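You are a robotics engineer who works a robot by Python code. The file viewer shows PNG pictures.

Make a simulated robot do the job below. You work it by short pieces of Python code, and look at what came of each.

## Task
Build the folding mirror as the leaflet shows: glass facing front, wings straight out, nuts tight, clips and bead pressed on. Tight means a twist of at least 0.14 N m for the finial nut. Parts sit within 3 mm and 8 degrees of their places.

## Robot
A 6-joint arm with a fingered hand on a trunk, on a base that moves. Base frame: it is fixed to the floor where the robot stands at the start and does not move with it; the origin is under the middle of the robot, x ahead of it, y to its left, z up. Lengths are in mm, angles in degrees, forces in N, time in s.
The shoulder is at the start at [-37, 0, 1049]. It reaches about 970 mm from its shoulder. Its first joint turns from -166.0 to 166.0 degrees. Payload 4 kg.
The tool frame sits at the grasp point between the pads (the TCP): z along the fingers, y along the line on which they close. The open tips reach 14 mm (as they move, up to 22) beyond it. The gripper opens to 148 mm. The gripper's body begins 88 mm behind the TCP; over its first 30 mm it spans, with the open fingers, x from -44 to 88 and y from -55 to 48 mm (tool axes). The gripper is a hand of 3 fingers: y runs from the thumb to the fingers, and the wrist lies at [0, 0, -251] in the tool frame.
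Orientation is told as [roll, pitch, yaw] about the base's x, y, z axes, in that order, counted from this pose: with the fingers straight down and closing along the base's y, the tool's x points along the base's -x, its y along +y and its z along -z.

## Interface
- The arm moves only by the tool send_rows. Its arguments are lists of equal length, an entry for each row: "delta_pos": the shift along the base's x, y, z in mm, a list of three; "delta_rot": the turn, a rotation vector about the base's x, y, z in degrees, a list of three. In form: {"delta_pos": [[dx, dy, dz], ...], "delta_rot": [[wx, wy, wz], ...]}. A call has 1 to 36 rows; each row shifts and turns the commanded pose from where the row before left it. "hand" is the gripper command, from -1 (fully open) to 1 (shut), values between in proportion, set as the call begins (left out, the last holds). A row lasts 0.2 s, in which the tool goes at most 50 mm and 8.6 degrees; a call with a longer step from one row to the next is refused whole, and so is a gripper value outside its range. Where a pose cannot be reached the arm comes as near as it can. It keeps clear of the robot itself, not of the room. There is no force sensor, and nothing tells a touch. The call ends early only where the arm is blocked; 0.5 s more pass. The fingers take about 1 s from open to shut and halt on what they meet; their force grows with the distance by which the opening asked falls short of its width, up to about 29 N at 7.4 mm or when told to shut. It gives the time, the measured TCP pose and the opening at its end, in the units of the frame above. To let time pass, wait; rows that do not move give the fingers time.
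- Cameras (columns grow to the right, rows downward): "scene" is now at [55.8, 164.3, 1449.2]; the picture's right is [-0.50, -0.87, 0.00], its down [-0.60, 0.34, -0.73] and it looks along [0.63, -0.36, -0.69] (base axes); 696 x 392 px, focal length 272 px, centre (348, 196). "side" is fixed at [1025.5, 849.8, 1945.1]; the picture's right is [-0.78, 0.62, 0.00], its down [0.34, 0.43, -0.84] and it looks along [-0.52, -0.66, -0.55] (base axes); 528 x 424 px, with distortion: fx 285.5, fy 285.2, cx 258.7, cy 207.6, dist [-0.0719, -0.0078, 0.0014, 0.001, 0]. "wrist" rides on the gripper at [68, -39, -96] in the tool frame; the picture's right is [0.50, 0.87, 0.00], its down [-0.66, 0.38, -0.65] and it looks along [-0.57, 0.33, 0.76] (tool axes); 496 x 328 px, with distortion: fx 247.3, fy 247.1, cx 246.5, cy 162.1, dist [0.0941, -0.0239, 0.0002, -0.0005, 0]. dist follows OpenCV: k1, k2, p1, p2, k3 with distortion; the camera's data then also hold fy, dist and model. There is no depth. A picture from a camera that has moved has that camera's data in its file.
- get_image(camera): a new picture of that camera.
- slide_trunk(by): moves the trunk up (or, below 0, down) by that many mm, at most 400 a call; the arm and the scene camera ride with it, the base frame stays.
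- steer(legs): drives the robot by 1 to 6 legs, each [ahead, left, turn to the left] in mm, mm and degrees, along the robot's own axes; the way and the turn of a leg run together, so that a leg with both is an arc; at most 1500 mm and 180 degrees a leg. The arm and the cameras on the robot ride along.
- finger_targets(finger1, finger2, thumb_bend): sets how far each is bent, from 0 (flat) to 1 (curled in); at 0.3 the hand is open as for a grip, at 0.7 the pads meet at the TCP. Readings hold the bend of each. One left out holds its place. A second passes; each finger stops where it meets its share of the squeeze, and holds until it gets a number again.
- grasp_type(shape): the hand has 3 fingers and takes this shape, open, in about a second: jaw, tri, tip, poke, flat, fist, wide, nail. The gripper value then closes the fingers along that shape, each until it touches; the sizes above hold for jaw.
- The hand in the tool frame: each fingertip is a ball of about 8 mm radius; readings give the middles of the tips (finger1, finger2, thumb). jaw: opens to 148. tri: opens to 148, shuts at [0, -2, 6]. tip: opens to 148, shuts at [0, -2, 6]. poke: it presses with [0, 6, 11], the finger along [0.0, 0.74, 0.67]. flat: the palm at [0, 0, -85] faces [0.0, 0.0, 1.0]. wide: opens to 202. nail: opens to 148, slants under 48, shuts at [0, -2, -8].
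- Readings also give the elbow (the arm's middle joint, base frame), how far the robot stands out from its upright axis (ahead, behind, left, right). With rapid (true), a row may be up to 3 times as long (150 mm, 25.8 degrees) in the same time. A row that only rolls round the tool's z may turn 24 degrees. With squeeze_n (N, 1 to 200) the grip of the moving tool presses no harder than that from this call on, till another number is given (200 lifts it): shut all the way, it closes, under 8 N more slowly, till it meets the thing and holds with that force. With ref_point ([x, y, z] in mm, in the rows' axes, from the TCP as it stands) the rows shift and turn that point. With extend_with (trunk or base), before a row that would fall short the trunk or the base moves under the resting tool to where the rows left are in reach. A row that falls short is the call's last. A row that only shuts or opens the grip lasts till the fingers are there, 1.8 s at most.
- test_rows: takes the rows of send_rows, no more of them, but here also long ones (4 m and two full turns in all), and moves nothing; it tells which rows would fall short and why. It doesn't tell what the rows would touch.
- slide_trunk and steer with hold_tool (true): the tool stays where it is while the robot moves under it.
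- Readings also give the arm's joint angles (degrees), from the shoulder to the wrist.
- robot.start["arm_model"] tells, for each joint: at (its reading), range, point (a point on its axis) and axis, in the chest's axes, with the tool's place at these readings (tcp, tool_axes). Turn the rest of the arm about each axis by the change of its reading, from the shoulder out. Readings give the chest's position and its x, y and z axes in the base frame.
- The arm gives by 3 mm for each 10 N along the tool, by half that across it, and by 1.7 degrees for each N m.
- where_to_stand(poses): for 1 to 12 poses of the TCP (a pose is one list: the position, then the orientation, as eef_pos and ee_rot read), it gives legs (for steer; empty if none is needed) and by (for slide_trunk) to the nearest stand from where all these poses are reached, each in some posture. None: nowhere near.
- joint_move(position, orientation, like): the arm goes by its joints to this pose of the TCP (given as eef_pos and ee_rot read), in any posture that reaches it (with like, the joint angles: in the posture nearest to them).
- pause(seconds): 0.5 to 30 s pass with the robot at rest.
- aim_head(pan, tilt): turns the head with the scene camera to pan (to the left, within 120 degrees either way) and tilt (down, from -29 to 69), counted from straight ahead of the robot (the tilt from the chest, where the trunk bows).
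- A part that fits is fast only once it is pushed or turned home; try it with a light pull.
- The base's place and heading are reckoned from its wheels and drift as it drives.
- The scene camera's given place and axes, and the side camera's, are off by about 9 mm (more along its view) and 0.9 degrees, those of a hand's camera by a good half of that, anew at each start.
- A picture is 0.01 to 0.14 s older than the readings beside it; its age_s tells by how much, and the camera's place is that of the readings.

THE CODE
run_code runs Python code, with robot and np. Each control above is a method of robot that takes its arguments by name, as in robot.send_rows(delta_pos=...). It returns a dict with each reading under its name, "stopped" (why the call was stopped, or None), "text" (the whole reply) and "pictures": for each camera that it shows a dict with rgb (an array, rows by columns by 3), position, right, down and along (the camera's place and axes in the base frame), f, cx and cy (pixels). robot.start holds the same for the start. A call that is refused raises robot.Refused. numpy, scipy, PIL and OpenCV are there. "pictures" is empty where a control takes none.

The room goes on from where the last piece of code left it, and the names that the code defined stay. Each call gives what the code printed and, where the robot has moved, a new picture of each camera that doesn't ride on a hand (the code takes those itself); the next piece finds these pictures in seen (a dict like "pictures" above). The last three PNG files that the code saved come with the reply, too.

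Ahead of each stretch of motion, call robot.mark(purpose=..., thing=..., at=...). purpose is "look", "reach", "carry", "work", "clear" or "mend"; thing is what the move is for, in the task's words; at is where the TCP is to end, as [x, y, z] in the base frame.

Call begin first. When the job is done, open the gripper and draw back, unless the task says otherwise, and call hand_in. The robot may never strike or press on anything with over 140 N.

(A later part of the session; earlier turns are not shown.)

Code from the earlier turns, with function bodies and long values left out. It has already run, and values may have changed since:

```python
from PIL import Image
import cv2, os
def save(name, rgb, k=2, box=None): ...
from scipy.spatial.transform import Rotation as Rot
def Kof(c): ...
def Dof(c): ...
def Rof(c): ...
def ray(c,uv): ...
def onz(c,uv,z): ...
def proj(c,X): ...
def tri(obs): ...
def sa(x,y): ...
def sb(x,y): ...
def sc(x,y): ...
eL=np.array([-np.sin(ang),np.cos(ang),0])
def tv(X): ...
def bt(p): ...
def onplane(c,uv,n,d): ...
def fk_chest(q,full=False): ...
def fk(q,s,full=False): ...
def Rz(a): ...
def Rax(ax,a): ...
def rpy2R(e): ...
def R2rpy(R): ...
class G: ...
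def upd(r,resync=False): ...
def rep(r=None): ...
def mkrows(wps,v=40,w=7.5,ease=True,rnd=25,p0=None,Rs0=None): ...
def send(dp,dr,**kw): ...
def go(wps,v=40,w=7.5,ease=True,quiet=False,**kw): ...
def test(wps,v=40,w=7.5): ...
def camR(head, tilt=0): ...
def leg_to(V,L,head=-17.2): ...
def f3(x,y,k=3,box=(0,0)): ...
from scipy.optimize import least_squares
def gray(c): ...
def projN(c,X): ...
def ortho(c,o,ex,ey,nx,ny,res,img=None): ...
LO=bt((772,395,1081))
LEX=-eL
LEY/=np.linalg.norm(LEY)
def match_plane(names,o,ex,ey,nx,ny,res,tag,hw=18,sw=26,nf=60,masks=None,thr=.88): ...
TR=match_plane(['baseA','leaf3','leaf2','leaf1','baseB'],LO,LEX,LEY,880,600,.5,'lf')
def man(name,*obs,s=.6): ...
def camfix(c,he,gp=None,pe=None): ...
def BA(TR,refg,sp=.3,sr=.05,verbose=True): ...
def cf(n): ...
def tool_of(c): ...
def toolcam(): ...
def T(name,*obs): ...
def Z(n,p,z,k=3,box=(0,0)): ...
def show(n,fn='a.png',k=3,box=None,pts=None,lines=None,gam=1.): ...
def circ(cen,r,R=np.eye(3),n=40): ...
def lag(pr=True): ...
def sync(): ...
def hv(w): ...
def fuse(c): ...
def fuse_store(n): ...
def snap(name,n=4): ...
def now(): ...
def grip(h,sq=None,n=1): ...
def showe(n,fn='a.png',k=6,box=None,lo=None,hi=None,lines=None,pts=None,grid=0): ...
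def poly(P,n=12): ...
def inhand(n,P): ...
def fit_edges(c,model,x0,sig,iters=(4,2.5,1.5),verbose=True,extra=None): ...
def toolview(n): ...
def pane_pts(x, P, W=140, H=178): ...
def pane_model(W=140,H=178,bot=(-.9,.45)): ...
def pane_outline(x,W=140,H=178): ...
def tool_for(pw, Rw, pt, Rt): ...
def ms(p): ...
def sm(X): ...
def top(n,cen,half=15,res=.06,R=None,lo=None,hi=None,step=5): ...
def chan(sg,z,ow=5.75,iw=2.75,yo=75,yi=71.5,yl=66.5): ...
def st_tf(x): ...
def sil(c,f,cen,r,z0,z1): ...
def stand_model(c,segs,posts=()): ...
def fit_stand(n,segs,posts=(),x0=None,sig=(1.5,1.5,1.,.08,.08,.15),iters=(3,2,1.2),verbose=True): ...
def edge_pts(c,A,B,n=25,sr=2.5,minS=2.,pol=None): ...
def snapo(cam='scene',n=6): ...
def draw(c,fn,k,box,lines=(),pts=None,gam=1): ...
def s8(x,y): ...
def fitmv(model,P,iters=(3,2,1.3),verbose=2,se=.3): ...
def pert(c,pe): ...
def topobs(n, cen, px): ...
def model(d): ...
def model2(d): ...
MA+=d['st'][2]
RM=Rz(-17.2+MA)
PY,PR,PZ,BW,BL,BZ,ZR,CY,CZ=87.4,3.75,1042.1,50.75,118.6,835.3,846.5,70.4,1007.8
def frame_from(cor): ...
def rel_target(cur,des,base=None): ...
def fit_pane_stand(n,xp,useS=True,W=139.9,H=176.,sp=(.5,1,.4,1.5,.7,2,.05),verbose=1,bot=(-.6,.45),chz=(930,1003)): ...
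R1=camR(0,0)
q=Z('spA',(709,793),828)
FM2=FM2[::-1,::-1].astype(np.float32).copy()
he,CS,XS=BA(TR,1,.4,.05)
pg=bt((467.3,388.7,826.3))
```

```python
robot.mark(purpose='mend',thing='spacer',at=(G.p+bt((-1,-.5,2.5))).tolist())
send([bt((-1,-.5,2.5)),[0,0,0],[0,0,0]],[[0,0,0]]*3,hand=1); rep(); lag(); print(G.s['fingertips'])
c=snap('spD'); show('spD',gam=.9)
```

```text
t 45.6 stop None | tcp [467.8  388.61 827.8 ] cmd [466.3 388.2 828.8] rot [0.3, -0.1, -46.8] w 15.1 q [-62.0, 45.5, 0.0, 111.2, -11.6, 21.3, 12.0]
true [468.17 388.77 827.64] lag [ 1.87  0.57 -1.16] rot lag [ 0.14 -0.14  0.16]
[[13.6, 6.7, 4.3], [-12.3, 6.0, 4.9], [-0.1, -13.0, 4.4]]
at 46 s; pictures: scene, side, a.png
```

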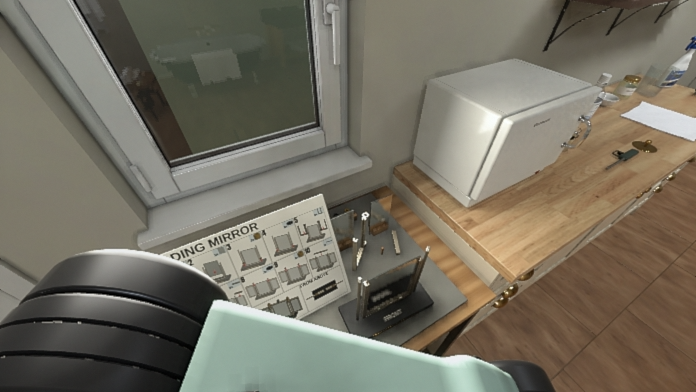

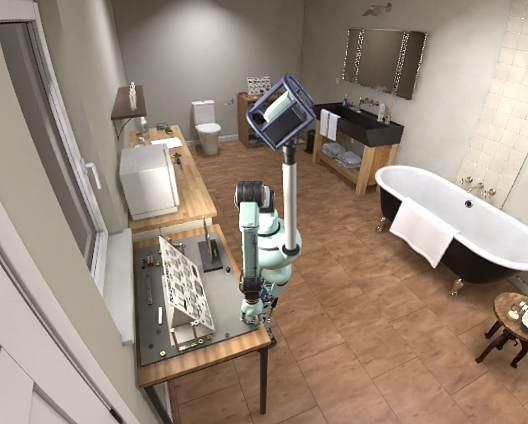

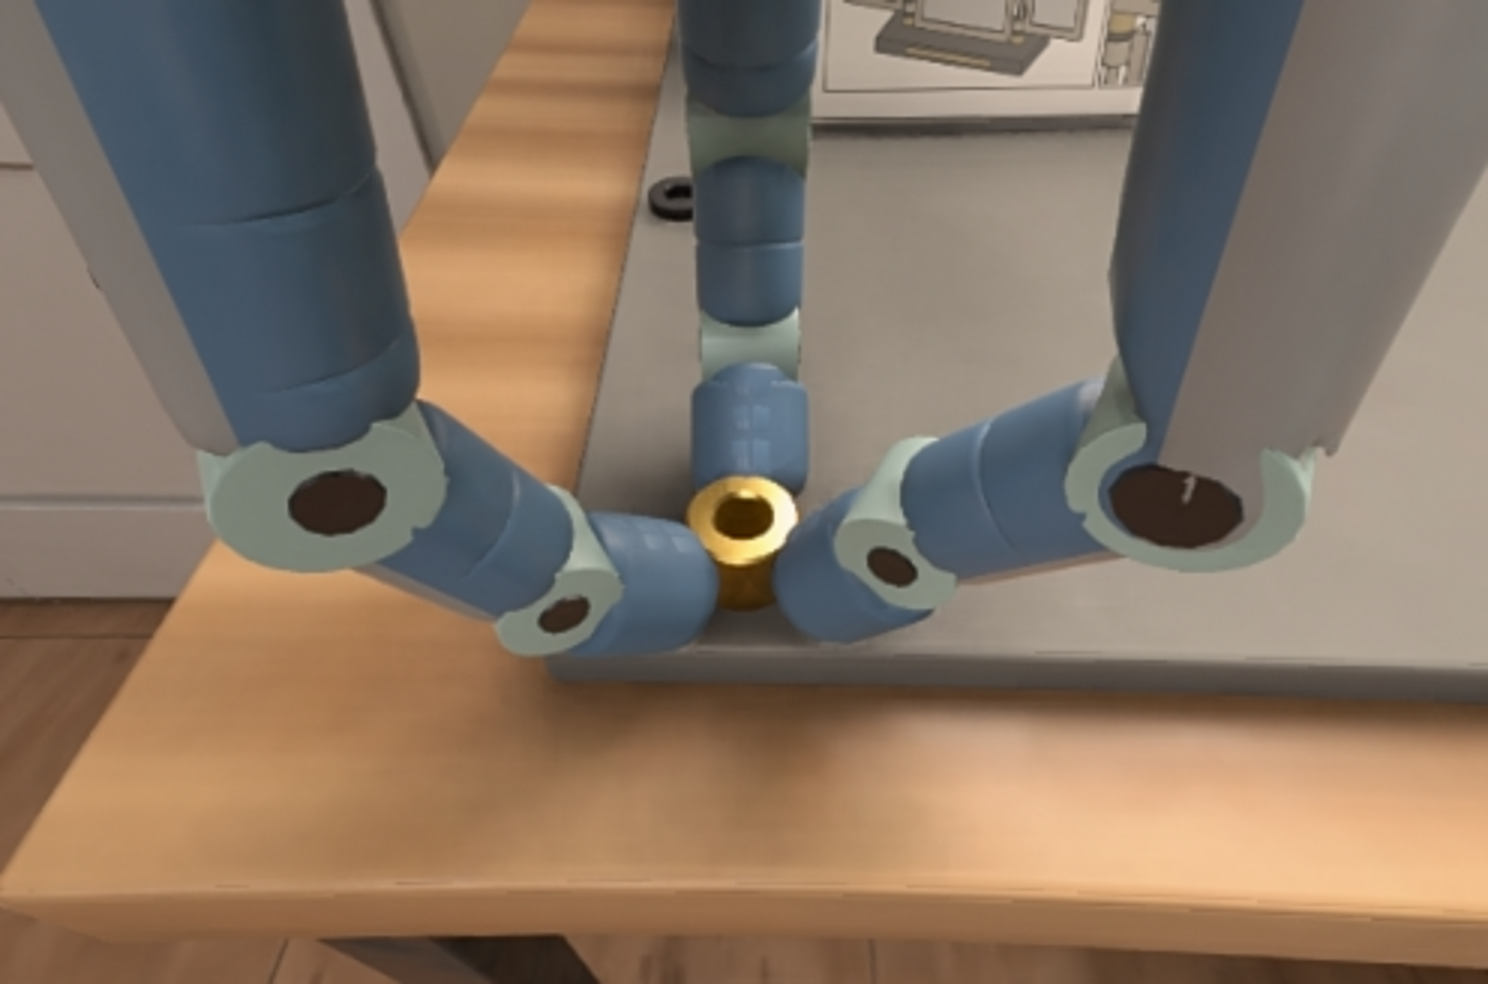

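```python
sync()
def post(sg,z=None): return ms((0,sg*PY,PZ if z is None else z))
ph=post(-1,1075)
robot.mark(purpose='carry',thing='spacer',at=post(-1,1045).tolist())
wp=[(G.p+[0,0,30],None,20),(bt((485,290,970)),None,45),(bt((520,80,1090)),None,48),(ph+bt((-3,50,18)),camR(MA,0),48),(ph,camR(MA,0),25)]
go(wp); lag()
c=snap('spE',6); show('spE',gam=.9,lines=[circ(post(-1),PR),poly([post(-1),post(-1,BZ)])])
```

```text
true [468.17 388.77 827.64] lag [ 1.87  0.57 -1.16] rot lag [ 0.14 -0.14  0.16]
t 50.0 stop None | tcp [ 537.  -194.4 1074. ] cmd [ 536.99 -193.04 1075.  ] rot [0.0, 0.2, -51.4] w 14.0 q [32.4, -1.2, 0.0, 130.7, 3.4, 46.8, -90.7]
true [ 536.43 -194.61 1074.7 ] lag [-0.56 -1.56 -0.3 ] rot lag [ 0.12  0.21 -0.23]
at 50 s; pictures: scene, side, a.png
```

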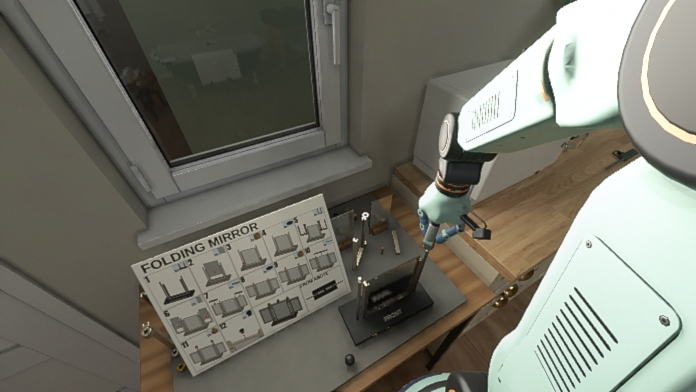

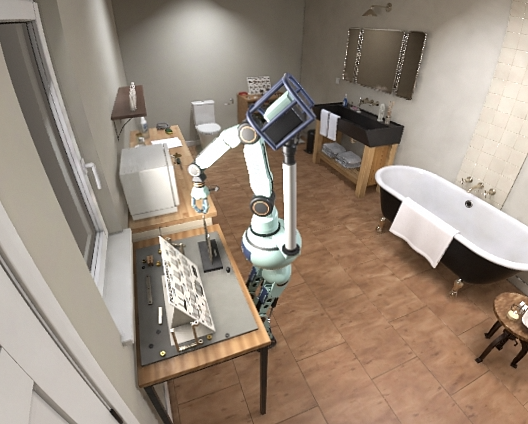

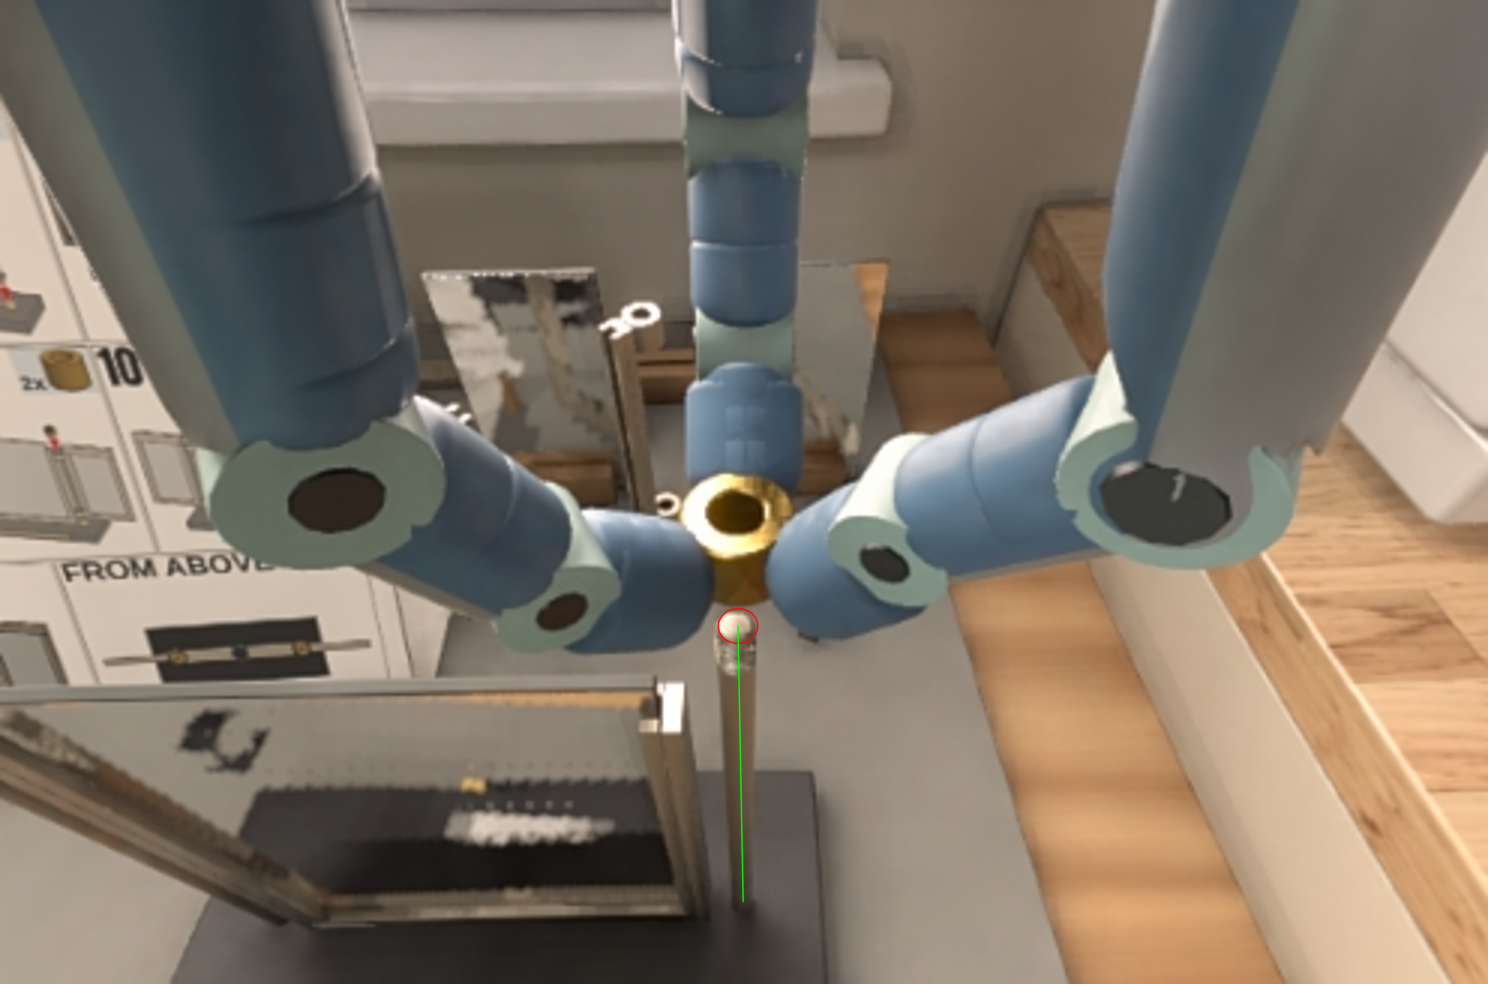

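```python
def arc(cen,r,a0,a1,R=np.eye(3),n=None):
    n=n or max(4,int(abs(a1-a0)/360*2*np.pi*r/0.8)); a=np.radians(np.linspace(a0,a1,n)); return np.array(cen)+r*(np.outer(np.cos(a),R[:,0])+np.outer(np.sin(a),R[:,1]))
def line(a,b,n=10): return np.linspace(a,b,n)
def curve_obs(c,X,sr,pol=None,minS=3.):
    img=np.asarray(c['rgb'],np.float32); H_,W_=img.shape[:2]; uv=projN(c,X); tg=np.gradient(uv,axis=0); out=[]
    for k in range(len(X)):
        if not(4<uv[k,0]<W_-5 and 4<uv[k,1]<H_-5): continue
        t=tg[k]/(np.linalg.norm(tg[k])+1e-9); nn=np.array([-t[1],t[0]])
        s=np.arange(-sr-1,sr+1.01,.25); P=uv[k]+s[:,None,None]*nn+np.array([-.7,0,.7])[None,:,None]*t
        pr=cv2.remap(img,P[...,0].astype(np.float32),P[...,1].astype(np.float32),cv2.INTER_CUBIC).mean(1)
        dd=(pr[4:]-pr[:-4]); g=np.linalg.norm(dd,axis=1) if pol is None else (np.maximum(0,pol*dd.mean(1))*1.7 if np.ndim(pol)==0 else np.maximum(0,dd@np.array(pol))); ss=s[2:-2]
        i=int(np.argmax(g))
        if i in(0,len(g)-1) or g[i]<minS: continue
        di=.5*(g[i-1]-g[i+1])/(g[i-1]-2*g[i]+g[i+1]-1e-9); out.append((k,uv[k]+(ss[i]+di*.25)*nn,nn,g[i]))
    return None if len(out)<2 else tuple(np.array([o[j] for o in out]) for j in range(4))
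def fitc(model,P,iters=(3,2,1.3),verbose=1,se=.3,neff=4):
    keys=list(P); sz=[np.size(P[k][0]) for k in keys]; x0=np.concatenate([np.ravel(np.array(P[k][0],float)) for k in keys]); sig=np.concatenate([np.ones(s)*P[k][1] for k,s in zip(keys,sz)])
    xi=np.concatenate([np.ravel(np.array(P[k][2] if len(P[k])>2 else P[k][0],float)) for k in keys])
    def un(x):
        d={};i=0
        for k,s in zip(keys,sz): d[k]=x[i] if np.ndim(P[k][0])==0 else x[i:i+s]; i+=s
        return d
    x=xi.copy()
    for sr in iters:
        cv,_=model(un(x)); obs=[curve_obs(s[0],s[1],sr,s[3] if len(s)>3 else None) for s in cv]
        def errs(cv): return [None if o is None else np.sum((projN(s[0],s[1][o[0]])-o[1])*o[2],1) for s,o in zip(cv,obs)]
        def res(x):
            cv,ex=model(un(x)); r=[]
            for e in errs(cv):
                if e is not None: e=e/se; r.append(np.sign(e)*np.sqrt(2*np.log1p(e*e/2))*np.sqrt(min(1,neff/len(e))))
            r.append((x-x0)/sig); r.append(np.ravel(ex)); return np.concatenate(r)
        S=least_squares(res,x,x_scale=sig); x=S.x
    d=un(x); sd=un(np.sqrt(np.diag(np.linalg.inv(S.jac.T@S.jac)))); cv,ex=model(d)
    if verbose: print('cost %.1f '%(2*S.cost)+' | '.join(f"{k} {np.round(d[k],2)}+-{np.round(sd[k],2)}" for k in keys))
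    if verbose>1: print('  '+'; '.join(f"{s[2]}:{np.median(e):.2f}/{np.median(np.abs(e)):.2f}(n{len(e)},S{np.median(o[3]):.0f})" for s,e,o in zip(cv,errs(cv),obs) if e is not None))
    return d,cv
def head_frame(c,cen):
    v=np.array(cen)-c['position']; v[2]=0; v/=np.linalg.norm(v); return np.stack([v,np.cross([0,0,1],v),[0,0,1]],1)   # x away from camera, y left
def fit_ring_post(n,sg,hin,Ro=9.,Ri=4.5,H=13.3,arcs=((-100,100),),bot=25,top=True,zs=(900,1025),sh=(1.,1.,.8),verbose=1,extra_edges=True,tilt=3):
    """hin: top centre of ring in tool frame. returns ring bottom centre relative to post top, in stand axes"""
    c=cf(n); pT,RT=tool_of(n); Hf=head_frame(c,post(sg))
    def model(d):
        cen=pT+RT@d['h']; Q=Rot.from_rotvec(np.radians([d['t'][0],d['t'][1],0])).as_matrix(); F=Hf@Q; cv=[]
        for a in arcs: cv.append((c,arc(cen,d['Ro'],a[0],a[1],F),'out'))
        cv.append((c,arc(cen,d['Ri'],0,360,F),'in'))
        if bot: cv.append((c,arc(cen-F[:,2]*d['H'],d['Ro']-.3,180-bot,180+bot,F),'bot'))
        o=RM@d['s']; f=lambda P: ms(P)+o
        if top: cv.append((c,arc(post(sg)+o,3.3,-110,110,Hf),'ptop'))
        for a,b in sil(c,f,(0,sg*PY),PR,*zs): cv.append((c,line(a,b,25),'sil'))
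        if extra_edges:
            cv.append((c,line(f((BW,sg*98,BZ)),f((BW,sg*115,BZ)),8),'bb')); cv.append((c,line(f((-25,sg*BL,BZ)),f((46,sg*BL,BZ)),15),'bs'))
        G.bc=cen-F[:,2]*d['H']; G.tc=cen
        return cv,np.zeros(1)
    d,cv=fitc(model,dict(h=(hin,np.array(sh)),t=(np.zeros(2),tilt),Ro=(Ro,.1),Ri=(Ri,.25),H=(H,.4),s=(np.zeros(3),np.array([.9,.9,.6]))),verbose=verbose)
    off=(G.bc-post(sg))@RM-d['s']; print('ring bottom - post top (stand axes)',off)
    return d,off,[x[1] for x in cv]
pT,RT=tool_of('spD'); hin=RT.T@(onz(cf('spD'),f3(743,516),825.3)-pT); print(hin)
d,off,cv=fit_ring_post('spE',-1,hin,verbose=2)
showe('spE','a.png',14,(212,150,282,240),lines=cv)
```

```text
[-2.02  1.66  2.35]
Traceback (most recent call last):
  File "code47", line 55, in fit_ring_post
    d,cv=fitc(model,dict(h=(hin,np.array(sh)),t=(np.zeros(2),tilt),Ro=(Ro,.1),Ri=(Ri,.25),H=(H,.4),s=(np.zeros(3),np.array([.9,.9,.6]))),verbose=verbose)
         ~~~~^^^^^^^^^^^^^^^^^^^^^^^^^^^^^^^^^^^^^^^^^^^^^^^^^^^^^^^^^^^^^^^^^^^^^^^^^^^^^^^^^^^^^^^^^^^^^^^^^^^^^^^^^^^^^^^^^^^^^^^^^^^^^^^^^^^^^^^^^^^^
  File "code47", line 33, in fitc
    S=least_squares(res,x,x_scale=sig); x=S.x
  File "code47", line 30, in res
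    for e in errs(cv):
             ~~~~^^^^
  File "code47", line 27, in errs
    def errs(cv): return [None if o is None else np.sum((projN(s[0],s[1][o[0]])-o[1])*o[2],1) for s,o in zip(cv,obs)]
                                                                    ~~~~^^^^^^
IndexError: index 34 is out of bounds for axis 0 with size 34
at 50 s; pictures: none, as the robot has not moved
```

```python
def arc(cen,r,a0,a1,R=np.eye(3),n=None):
    n=n or max(5,int(abs(a1-a0)/10)); a=np.radians(np.linspace(a0,a1,n)); return np.array(cen)+r*(np.outer(np.cos(a),R[:,0])+np.outer(np.sin(a),R[:,1]))
d,off,cv=fit_ring_post('spE',-1,hin,verbose=2)
showe('spE','a.png',14,(212,150,282,240),lines=cv)
```

```text
cost 38.6 h [-1.73  2.79  1.97]+-[0.42 0.27 0.58] | t [-0.41  1.99]+-[1.52 1.39] | Ro 9.0+-0.08 | Ri 4.64+-0.12 | H 13.58+-0.3 | s [-0.51  0.47  0.  ]+-[0.28 0.09 0.49]
  out:0.05/0.21(n20,S111); in:-0.08/0.21(n36,S191); bot:-0.01/0.07(n4,S65); ptop:0.17/0.26(n22,S118); sil:0.02/0.10(n25,S44); sil:0.04/0.46(n25,S18); bb:-0.03/0.03(n8,S50); bs:-0.60/0.77(n14,S31)
ring bottom - post top (stand axes) [ 2.48 -0.62 17.05]
at 50 s; pictures: a.png
```

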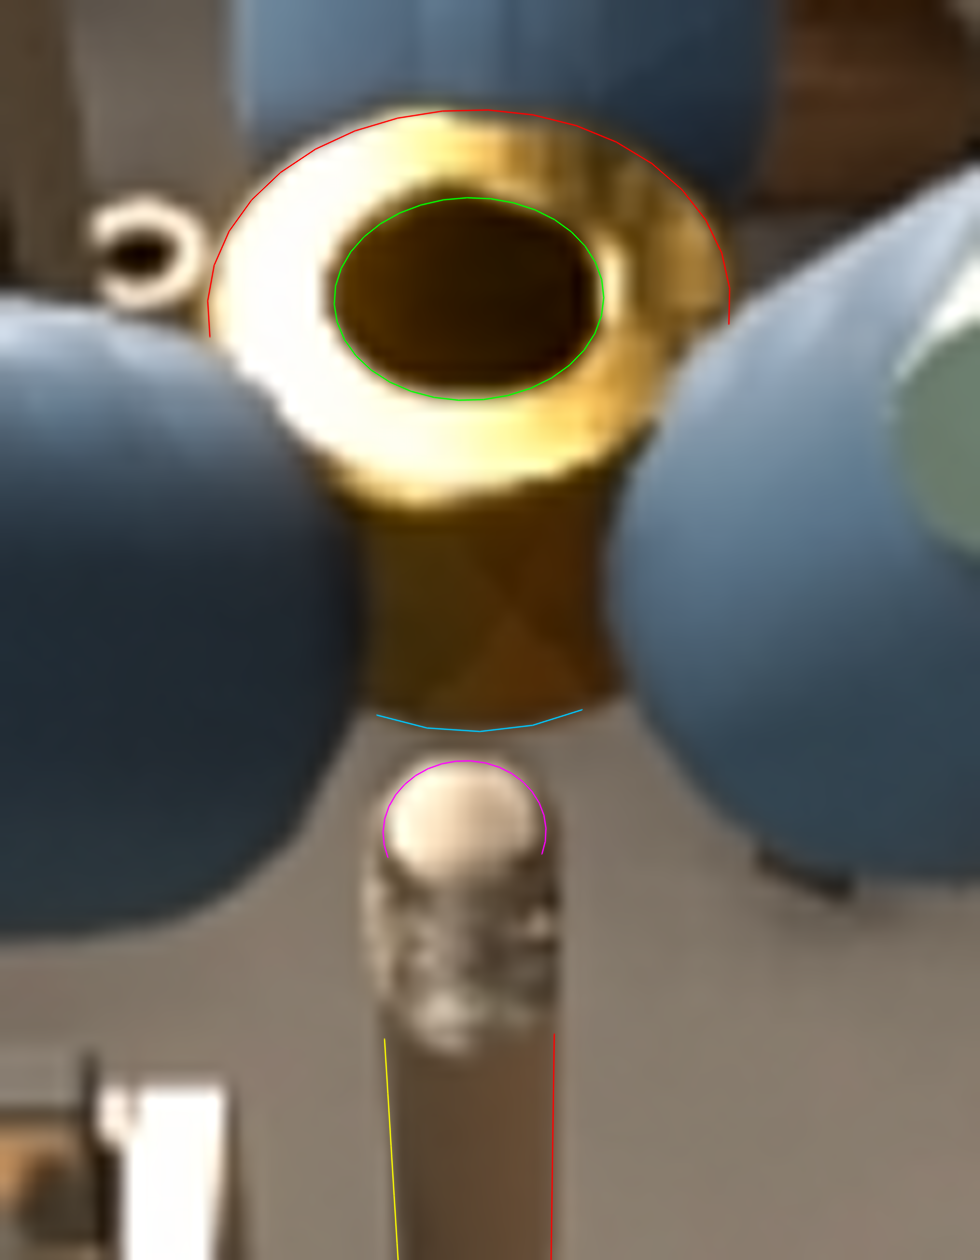

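```python
d,off,cv=fit_ring_post('spE',-1,hin,sh=(3,3,3),verbose=1)
SC=pert(camfix(snapo(),G.hs),G.Sp)
im1=draw(SC,None,20,(405,220,455,270))
im2=draw(SC,None,20,(405,220,455,270),[circ(G.tc,9),circ(G.bc,9),circ(post(-1),3.5)])
Image.fromarray(np.hstack([im1,im2])).save('a.png')
# spacer size from the three views on the mat
def model(d):
    cv=[]
    for n in['spA','spB','spC']:
        c=pert(cf(n),np.r_[0,0,0,d[n]]); Hf=head_frame(c,d['c'])
        cv+=[(c,arc(d['c'],d['Ro'],-100,100,Hf),n+'o'),(c,arc(d['c'],d['Ri'],0,360,Hf),n+'i'),(c,arc(d['c']-[0,0,d['H']],d['Ro']-.3,110,250,Hf),n+'b')]
    return cv,np.zeros(1)
dd,cv=fitc(model,dict(c=(XS['sp1'],2),Ro=(9,1),Ri=(4.6,1),H=(13.3,2),spA=(np.zeros(3),.4),spB=(np.zeros(3),.4),spC=(np.zeros(3),.4)),verbose=2); print(tv(dd['c']))
showe('spC','b.png',14,(212,150,292,230),lines=[x[1] for x in cv[-3:]])
```

```text
cost 36.9 h [-1.46  2.65  1.59]+-[0.75 0.45 1.04] | t [-0.56  2.05]+-[1.52 1.39] | Ro 8.98+-0.09 | Ri 4.64+-0.12 | H 13.51+-0.34 | s [-0.51  0.47  0.  ]+-[0.28 0.09 0.49]
ring bottom - post top (stand axes) [ 2.17 -0.64 17.5 ]
cost 33.9 c [561.68 233.13 825.3 ]+-[0.62 0.29 1.05] | Ro 8.75+-0.11 | Ri 4.82+-0.09 | H 14.47+-0.4 | spA [ 0.04  0.09 -0.03]+-[0.31 0.26 0.39] | spB [ 0.21 -0.12  0.16]+-[0.29 0.25 0.35] | spC [-0.27  0.02 -0.14]+-[0.3  0.25 0.36]
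  spAo:-0.06/0.22(n20,S62); spAi:0.25/0.27(n36,S118); spAb:-0.17/0.20(n13,S47); spBo:0.09/0.18(n20,S78); spBi:0.12/0.20(n36,S163); spBb:-0.10/0.19(n14,S36); spCo:0.14/0.19(n20,S175); spCi:-0.32/0.39(n36,S199); spCb:-0.02/0.17(n14,S23)
[467.63 388.8  825.3 ]
at 50 s; pictures: a.png, b.png
```

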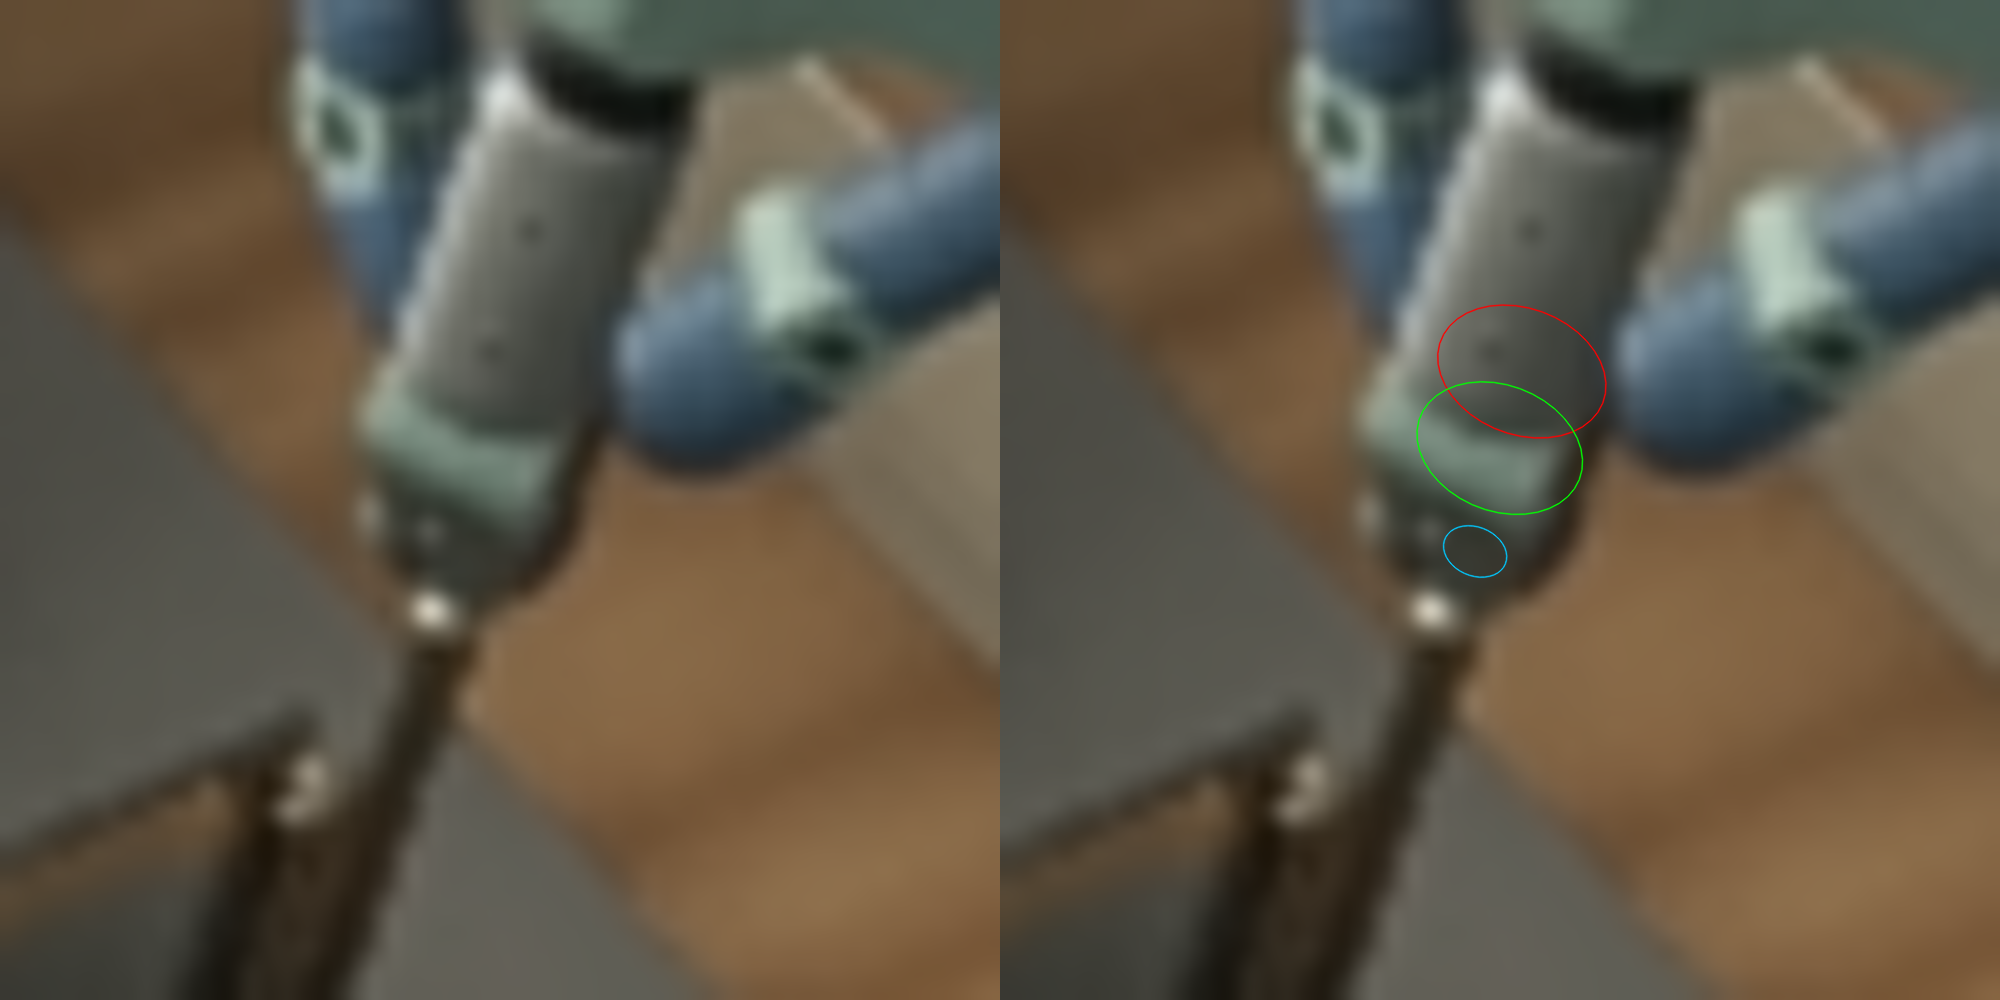

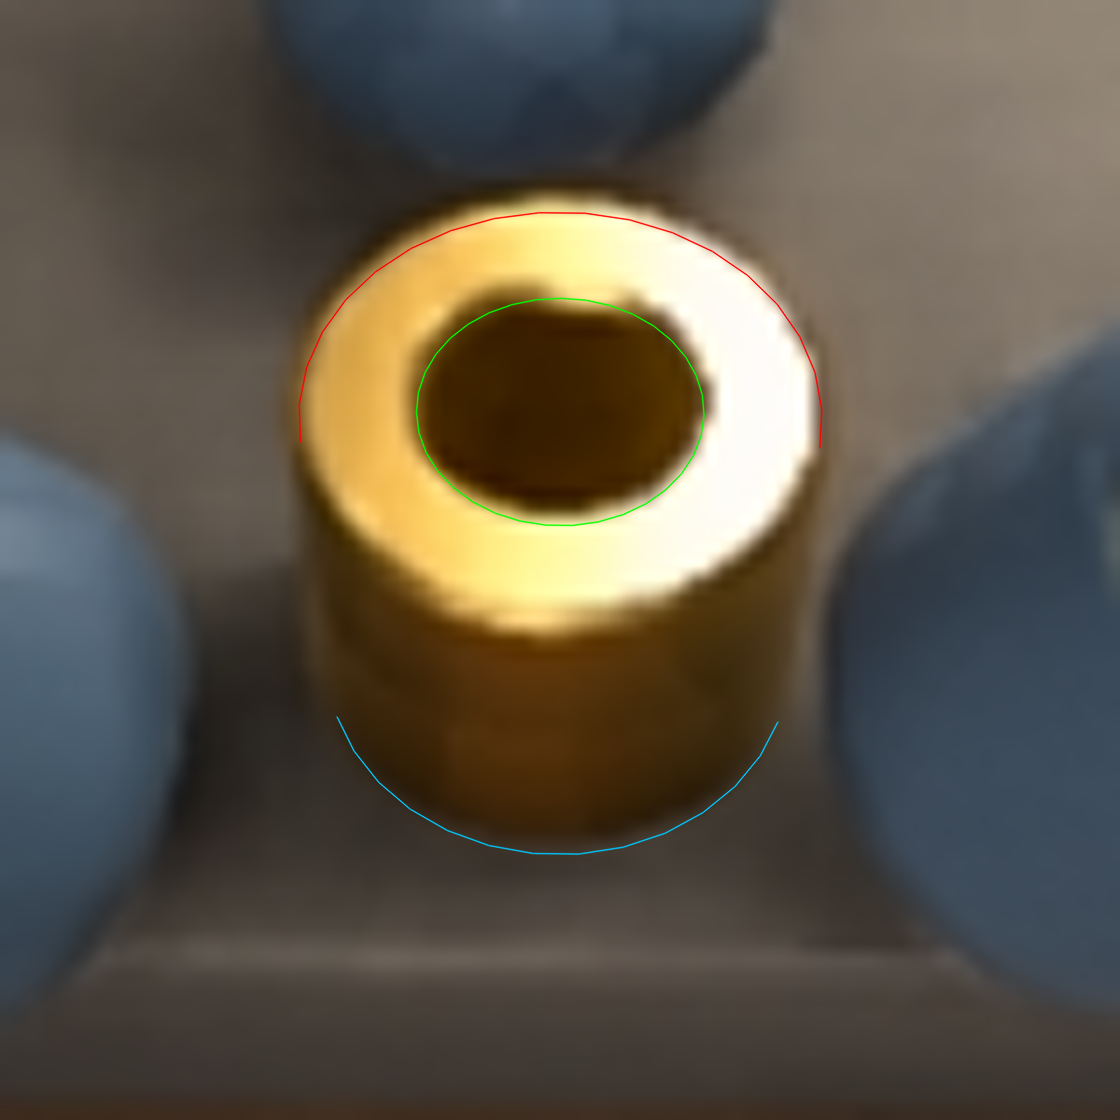

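```python
d,off,cv=fit_ring_post('spE',-1,np.array([0,.7,-.8]),Ro=8.75,Ri=4.6,H=13.5,sh=(.8,.8,3),verbose=2)
G.h=d['h'].copy()
p1=G.p-RM@np.array([off[0],off[1],off[2]-2.5])
go([(p1,None)],v=6,ease=False); lag()
c=snap('spF',6)
d,off,cv=fit_ring_post('spF',-1,G.h,Ro=8.75,Ri=4.6,H=13.5,sh=(.2,.2,.3),top=False,zs=(900,1015),verbose=2)
showe('spF','a.png',12,(212,150,282,260),lines=cv)
```

```text
cost 37.0 h [ 0.14  1.67 -0.77]+-[0.52 0.32 0.73] | t [-0.39  1.64]+-[1.54 1.4 ] | Ro 8.7+-0.08 | Ri 4.58+-0.12 | H 13.5+-0.31 | s [-0.51  0.47  0.  ]+-[0.28 0.09 0.49]
  out:0.10/0.17(n20,S109); in:0.05/0.30(n36,S189); bot:0.00/0.17(n3,S68); ptop:0.17/0.26(n22,S118); sil:0.02/0.10(n25,S44); sil:0.04/0.46(n25,S18); bb:-0.03/0.03(n8,S50); bs:-0.60/0.77(n14,S31)
ring bottom - post top (stand axes) [ 0.4  -0.65 19.88]
t 50.9 stop None | tcp [ 534.87 -193.59 1057.1 ] cmd [ 536.64 -192.37 1057.62] rot [-0.1, 0.2, -51.4] w 14.0 q [32.0, 0.5, 0.0, 132.3, 3.5, 43.6, -90.5]
true [ 535.28 -192.98 1057.36] lag [-1.36 -0.61 -0.27] rot lag [ 0.07  0.21 -0.26]
cost 32.8 h [ 0.08  1.67 -0.83]+-[0.15 0.12 0.21] | t [-0.93  1.65]+-[1.52 1.37] | Ro 8.71+-0.07 | Ri 4.58+-0.11 | H 13.46+-0.29 | s [-0.77 -0.01 -0.07]+-[0.28 0.1  0.57]
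  out:0.13/0.21(n20,S135); in:0.03/0.26(n36,S186); bot:0.01/0.08(n5,S77); sil:-0.03/0.14(n25,S30); sil:0.74/0.74(n25,S16); bb:-0.02/0.02(n8,S56); bs:-0.25/0.66(n15,S35)
ring bottom - post top (stand axes) [-0.55  1.21  2.7 ]
at 51 s; pictures: scene, side, a.png
```

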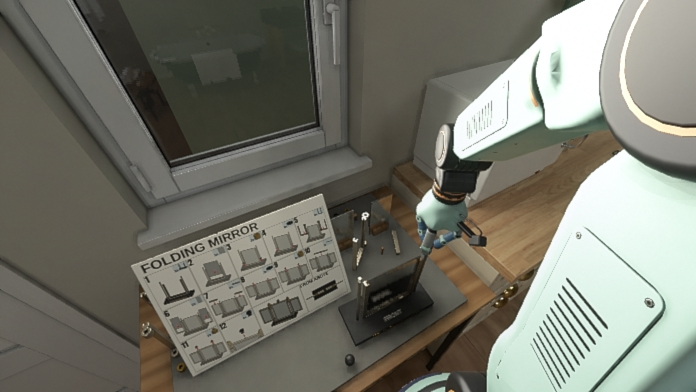

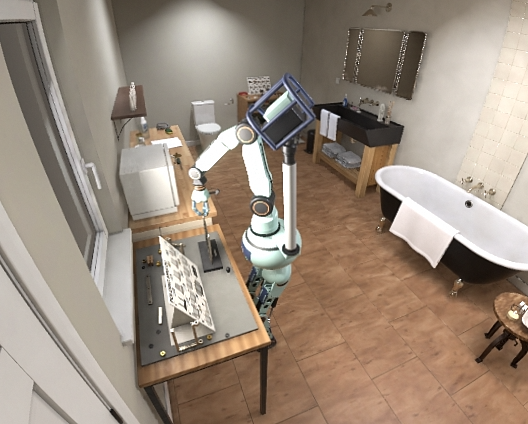

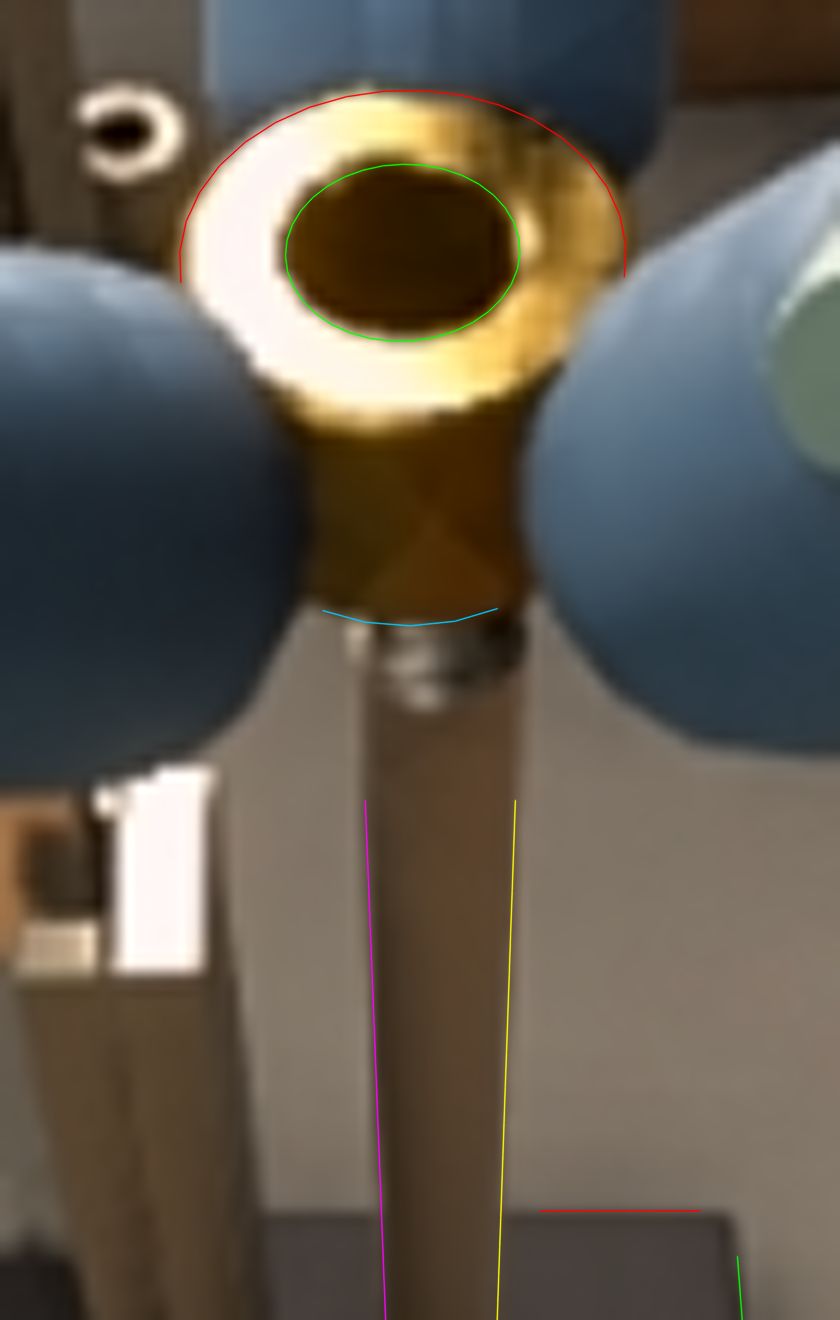

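```python
PR=3.9
go([(G.p-RM@np.array([off[0],off[1],1.0]),None)],v=6,ease=False); lag()
c=snap('spG',6)
d,off,cv=fit_ring_post('spG',-1,G.h,Ro=8.75,Ri=4.6,H=13.5,sh=(.2,.2,.3),top=False,zs=(900,1015),verbose=2)
```

```text
t 51.5 stop None | tcp [ 537.19 -194.34 1057.4 ] cmd [ 537.1  -193.62 1056.62] rot [-0.1, 0.2, -51.4] w 14.0 q [32.1, 0.7, 0.0, 132.2, 3.5, 43.4, -90.6]
true [ 536.51 -193.66 1057.58] lag [-0.59 -0.04  0.96] rot lag [ 0.06  0.18 -0.24]
cost 32.4 h [ 0.1   1.57 -0.71]+-[0.15 0.11 0.21] | t [-1.35  1.2 ]+-[1.54 1.31] | Ro 8.71+-0.07 | Ri 4.59+-0.1 | H 13.47+-0.29 | s [0.53 0.68 0.15]+-[0.28 0.09 0.57]
  out:0.12/0.17(n20,S118); in:-0.03/0.18(n36,S182); bot:0.09/0.31(n5,S58); sil:0.01/0.10(n25,S38); sil:0.16/0.27(n25,S25); bb:0.02/0.02(n8,S70); bs:-0.40/0.74(n15,S32)
ring bottom - post top (stand axes) [-0.54 -0.23  2.57]
at 51 s; pictures: scene, side
```

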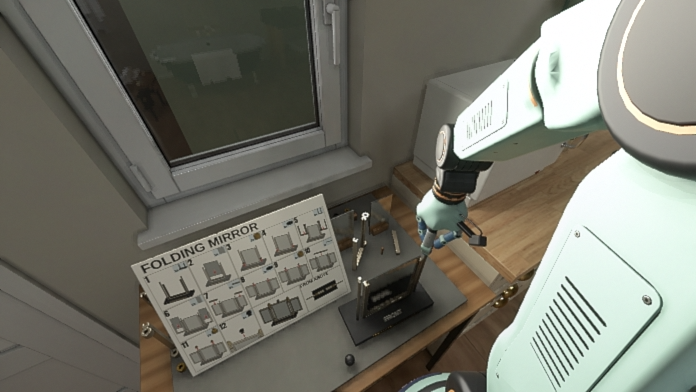

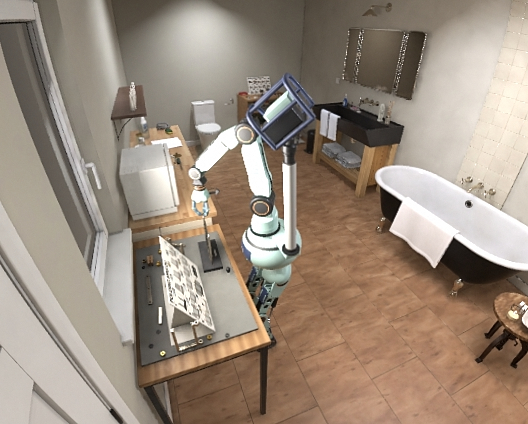

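```python
go([(G.p+RM@np.array([.4,.15,-1.]),None,2),(G.p+RM@np.array([.4,.15,-7.]),None,2)],ease=False); lag()
c=snap('spH',6)
d,off,cv=fit_ring_post('spH',-1,G.h,Ro=8.75,Ri=4.6,H=13.5,sh=(.5,.5,1.5),top=False,zs=(900,1010),verbose=1)
showe('spH','a.png',12,(212,150,282,260))
```

```text
t 52.5 stop None | tcp [ 537.2  -194.02 1048.6 ] cmd [ 537.51 -193.5  1049.62] rot [-0.1, 0.2, -51.4] w 14.0 q [32.0, 1.6, 0.0, 132.6, 3.6, 42.2, -90.7]
true [ 537.11 -193.99 1049.32] lag [-0.4  -0.49 -0.3 ] rot lag [ 0.05  0.27 -0.26]
cost 30.4 h [-0.01  1.57 -0.5 ]+-[0.36 0.23 0.52] | t [-0.44  1.07]+-[1.53 1.33] | Ro 8.71+-0.08 | Ri 4.61+-0.11 | H 13.48+-0.31 | s [-0.05  0.32 -0.02]+-[0.28 0.09 0.57]
ring bottom - post top (stand axes) [ 0.79 -0.01 -5.74]
at 53 s; pictures: scene, side, a.png
```

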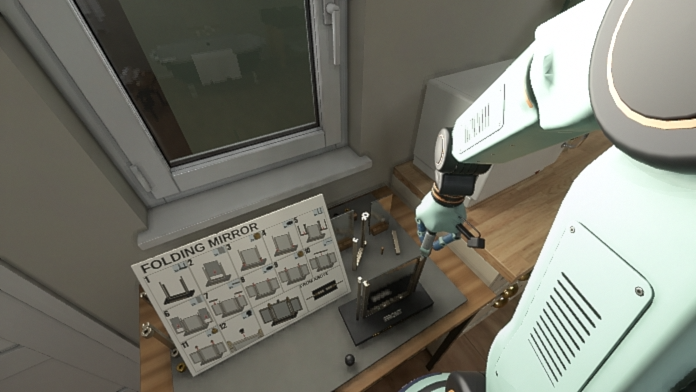

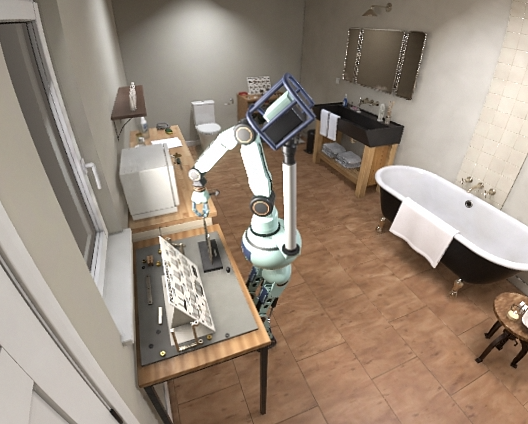

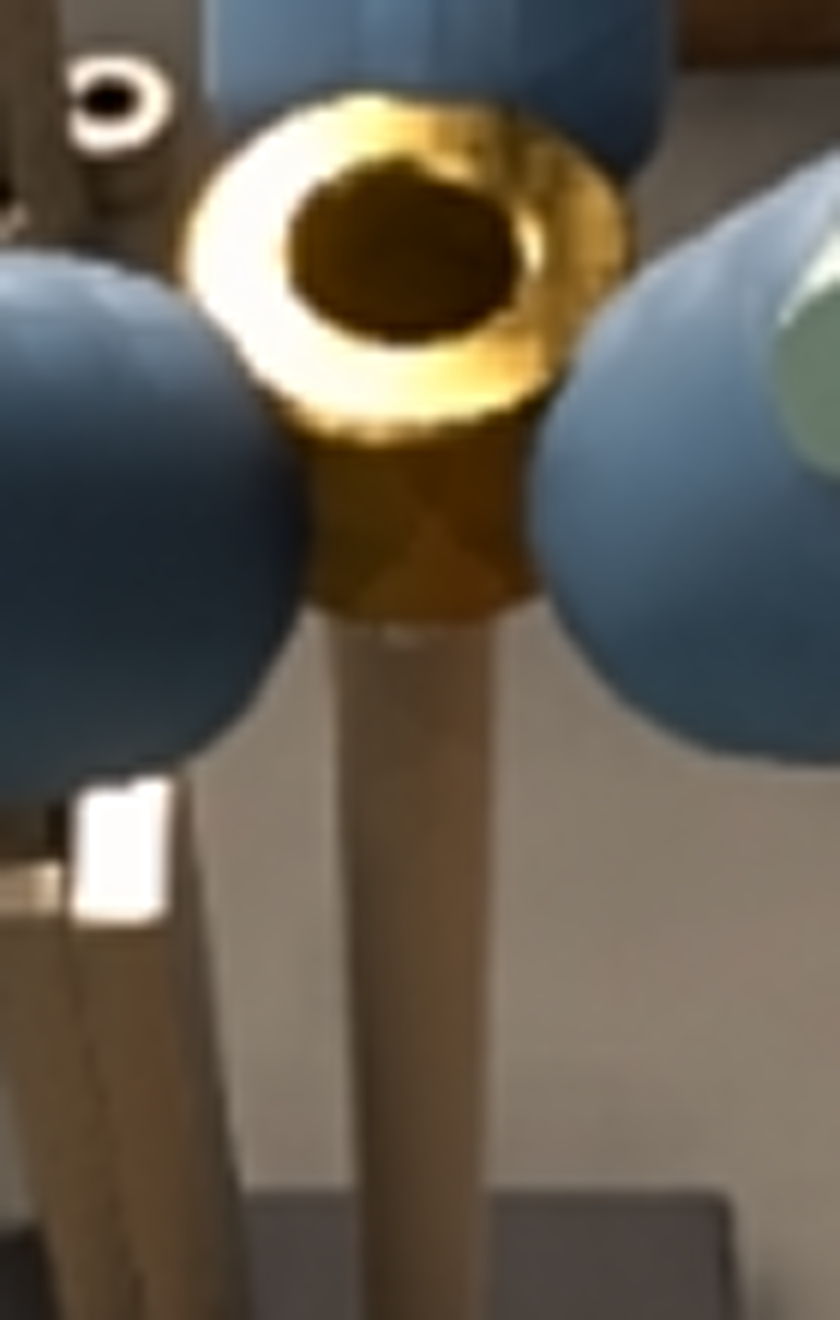

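```python
go([(G.p+RM@np.array([-.2,0,-10.]),None,4)],ease=False); lag()
c=snap('spI',6)
d,off,cv=fit_ring_post('spI',-1,G.h,Ro=8.75,Ri=4.6,H=13.5,sh=(.5,.5,1.5),top=True,zs=(900,1000),verbose=1)
showe('spI','a.png',12,(212,140,282,250),lines=cv[:1]+cv[3:4])
robot.mark(purpose='clear',thing='spacer',at=(G.p+[0,0,40]).tolist())
grip(hv(34))
c=snap('spJ',4); show('spJ','b.png')
```

```text
t 53.4 stop None | tcp [ 537.01 -192.72 1039.9 ] cmd [ 537.31 -193.48 1039.62] rot [-0.1, 0.2, -51.4] w 13.9 q [31.9, 2.8, 0.0, 133.3, 3.7, 40.3, -90.7]
true [ 537.25 -192.89 1039.96] lag [-0.06  0.59  0.34] rot lag [ 0.09  0.2  -0.26]
cost 38.1 h [ 0.07  1.52 -0.35]+-[0.36 0.24 0.53] | t [-0.72  0.76]+-[1.63 1.45] | Ro 8.74+-0.08 | Ri 4.6+-0.15 | H 13.48+-0.31 | s [ 0.34  1.24 -0.46]+-[0.28 0.07 0.38]
ring bottom - post top (stand axes) [  0.44   0.11 -14.82]
t 54.6 stop None | tcp [ 537.1  -192.69 1039.9 ] cmd [ 537.31 -193.48 1039.62] rot [-0.1, 0.2, -51.4] w 35.1 q [31.9, 2.7, 0.0, 133.3, 3.7, 40.3, -90.7]
[[22.3, 12.5, 5.8], [-20.9, 12.7, 6.2], [-0.4, -25.4, 5.0]] [0.61, 0.61, 0.6]
at 55 s; pictures: scene, side, a.png, b.png
```

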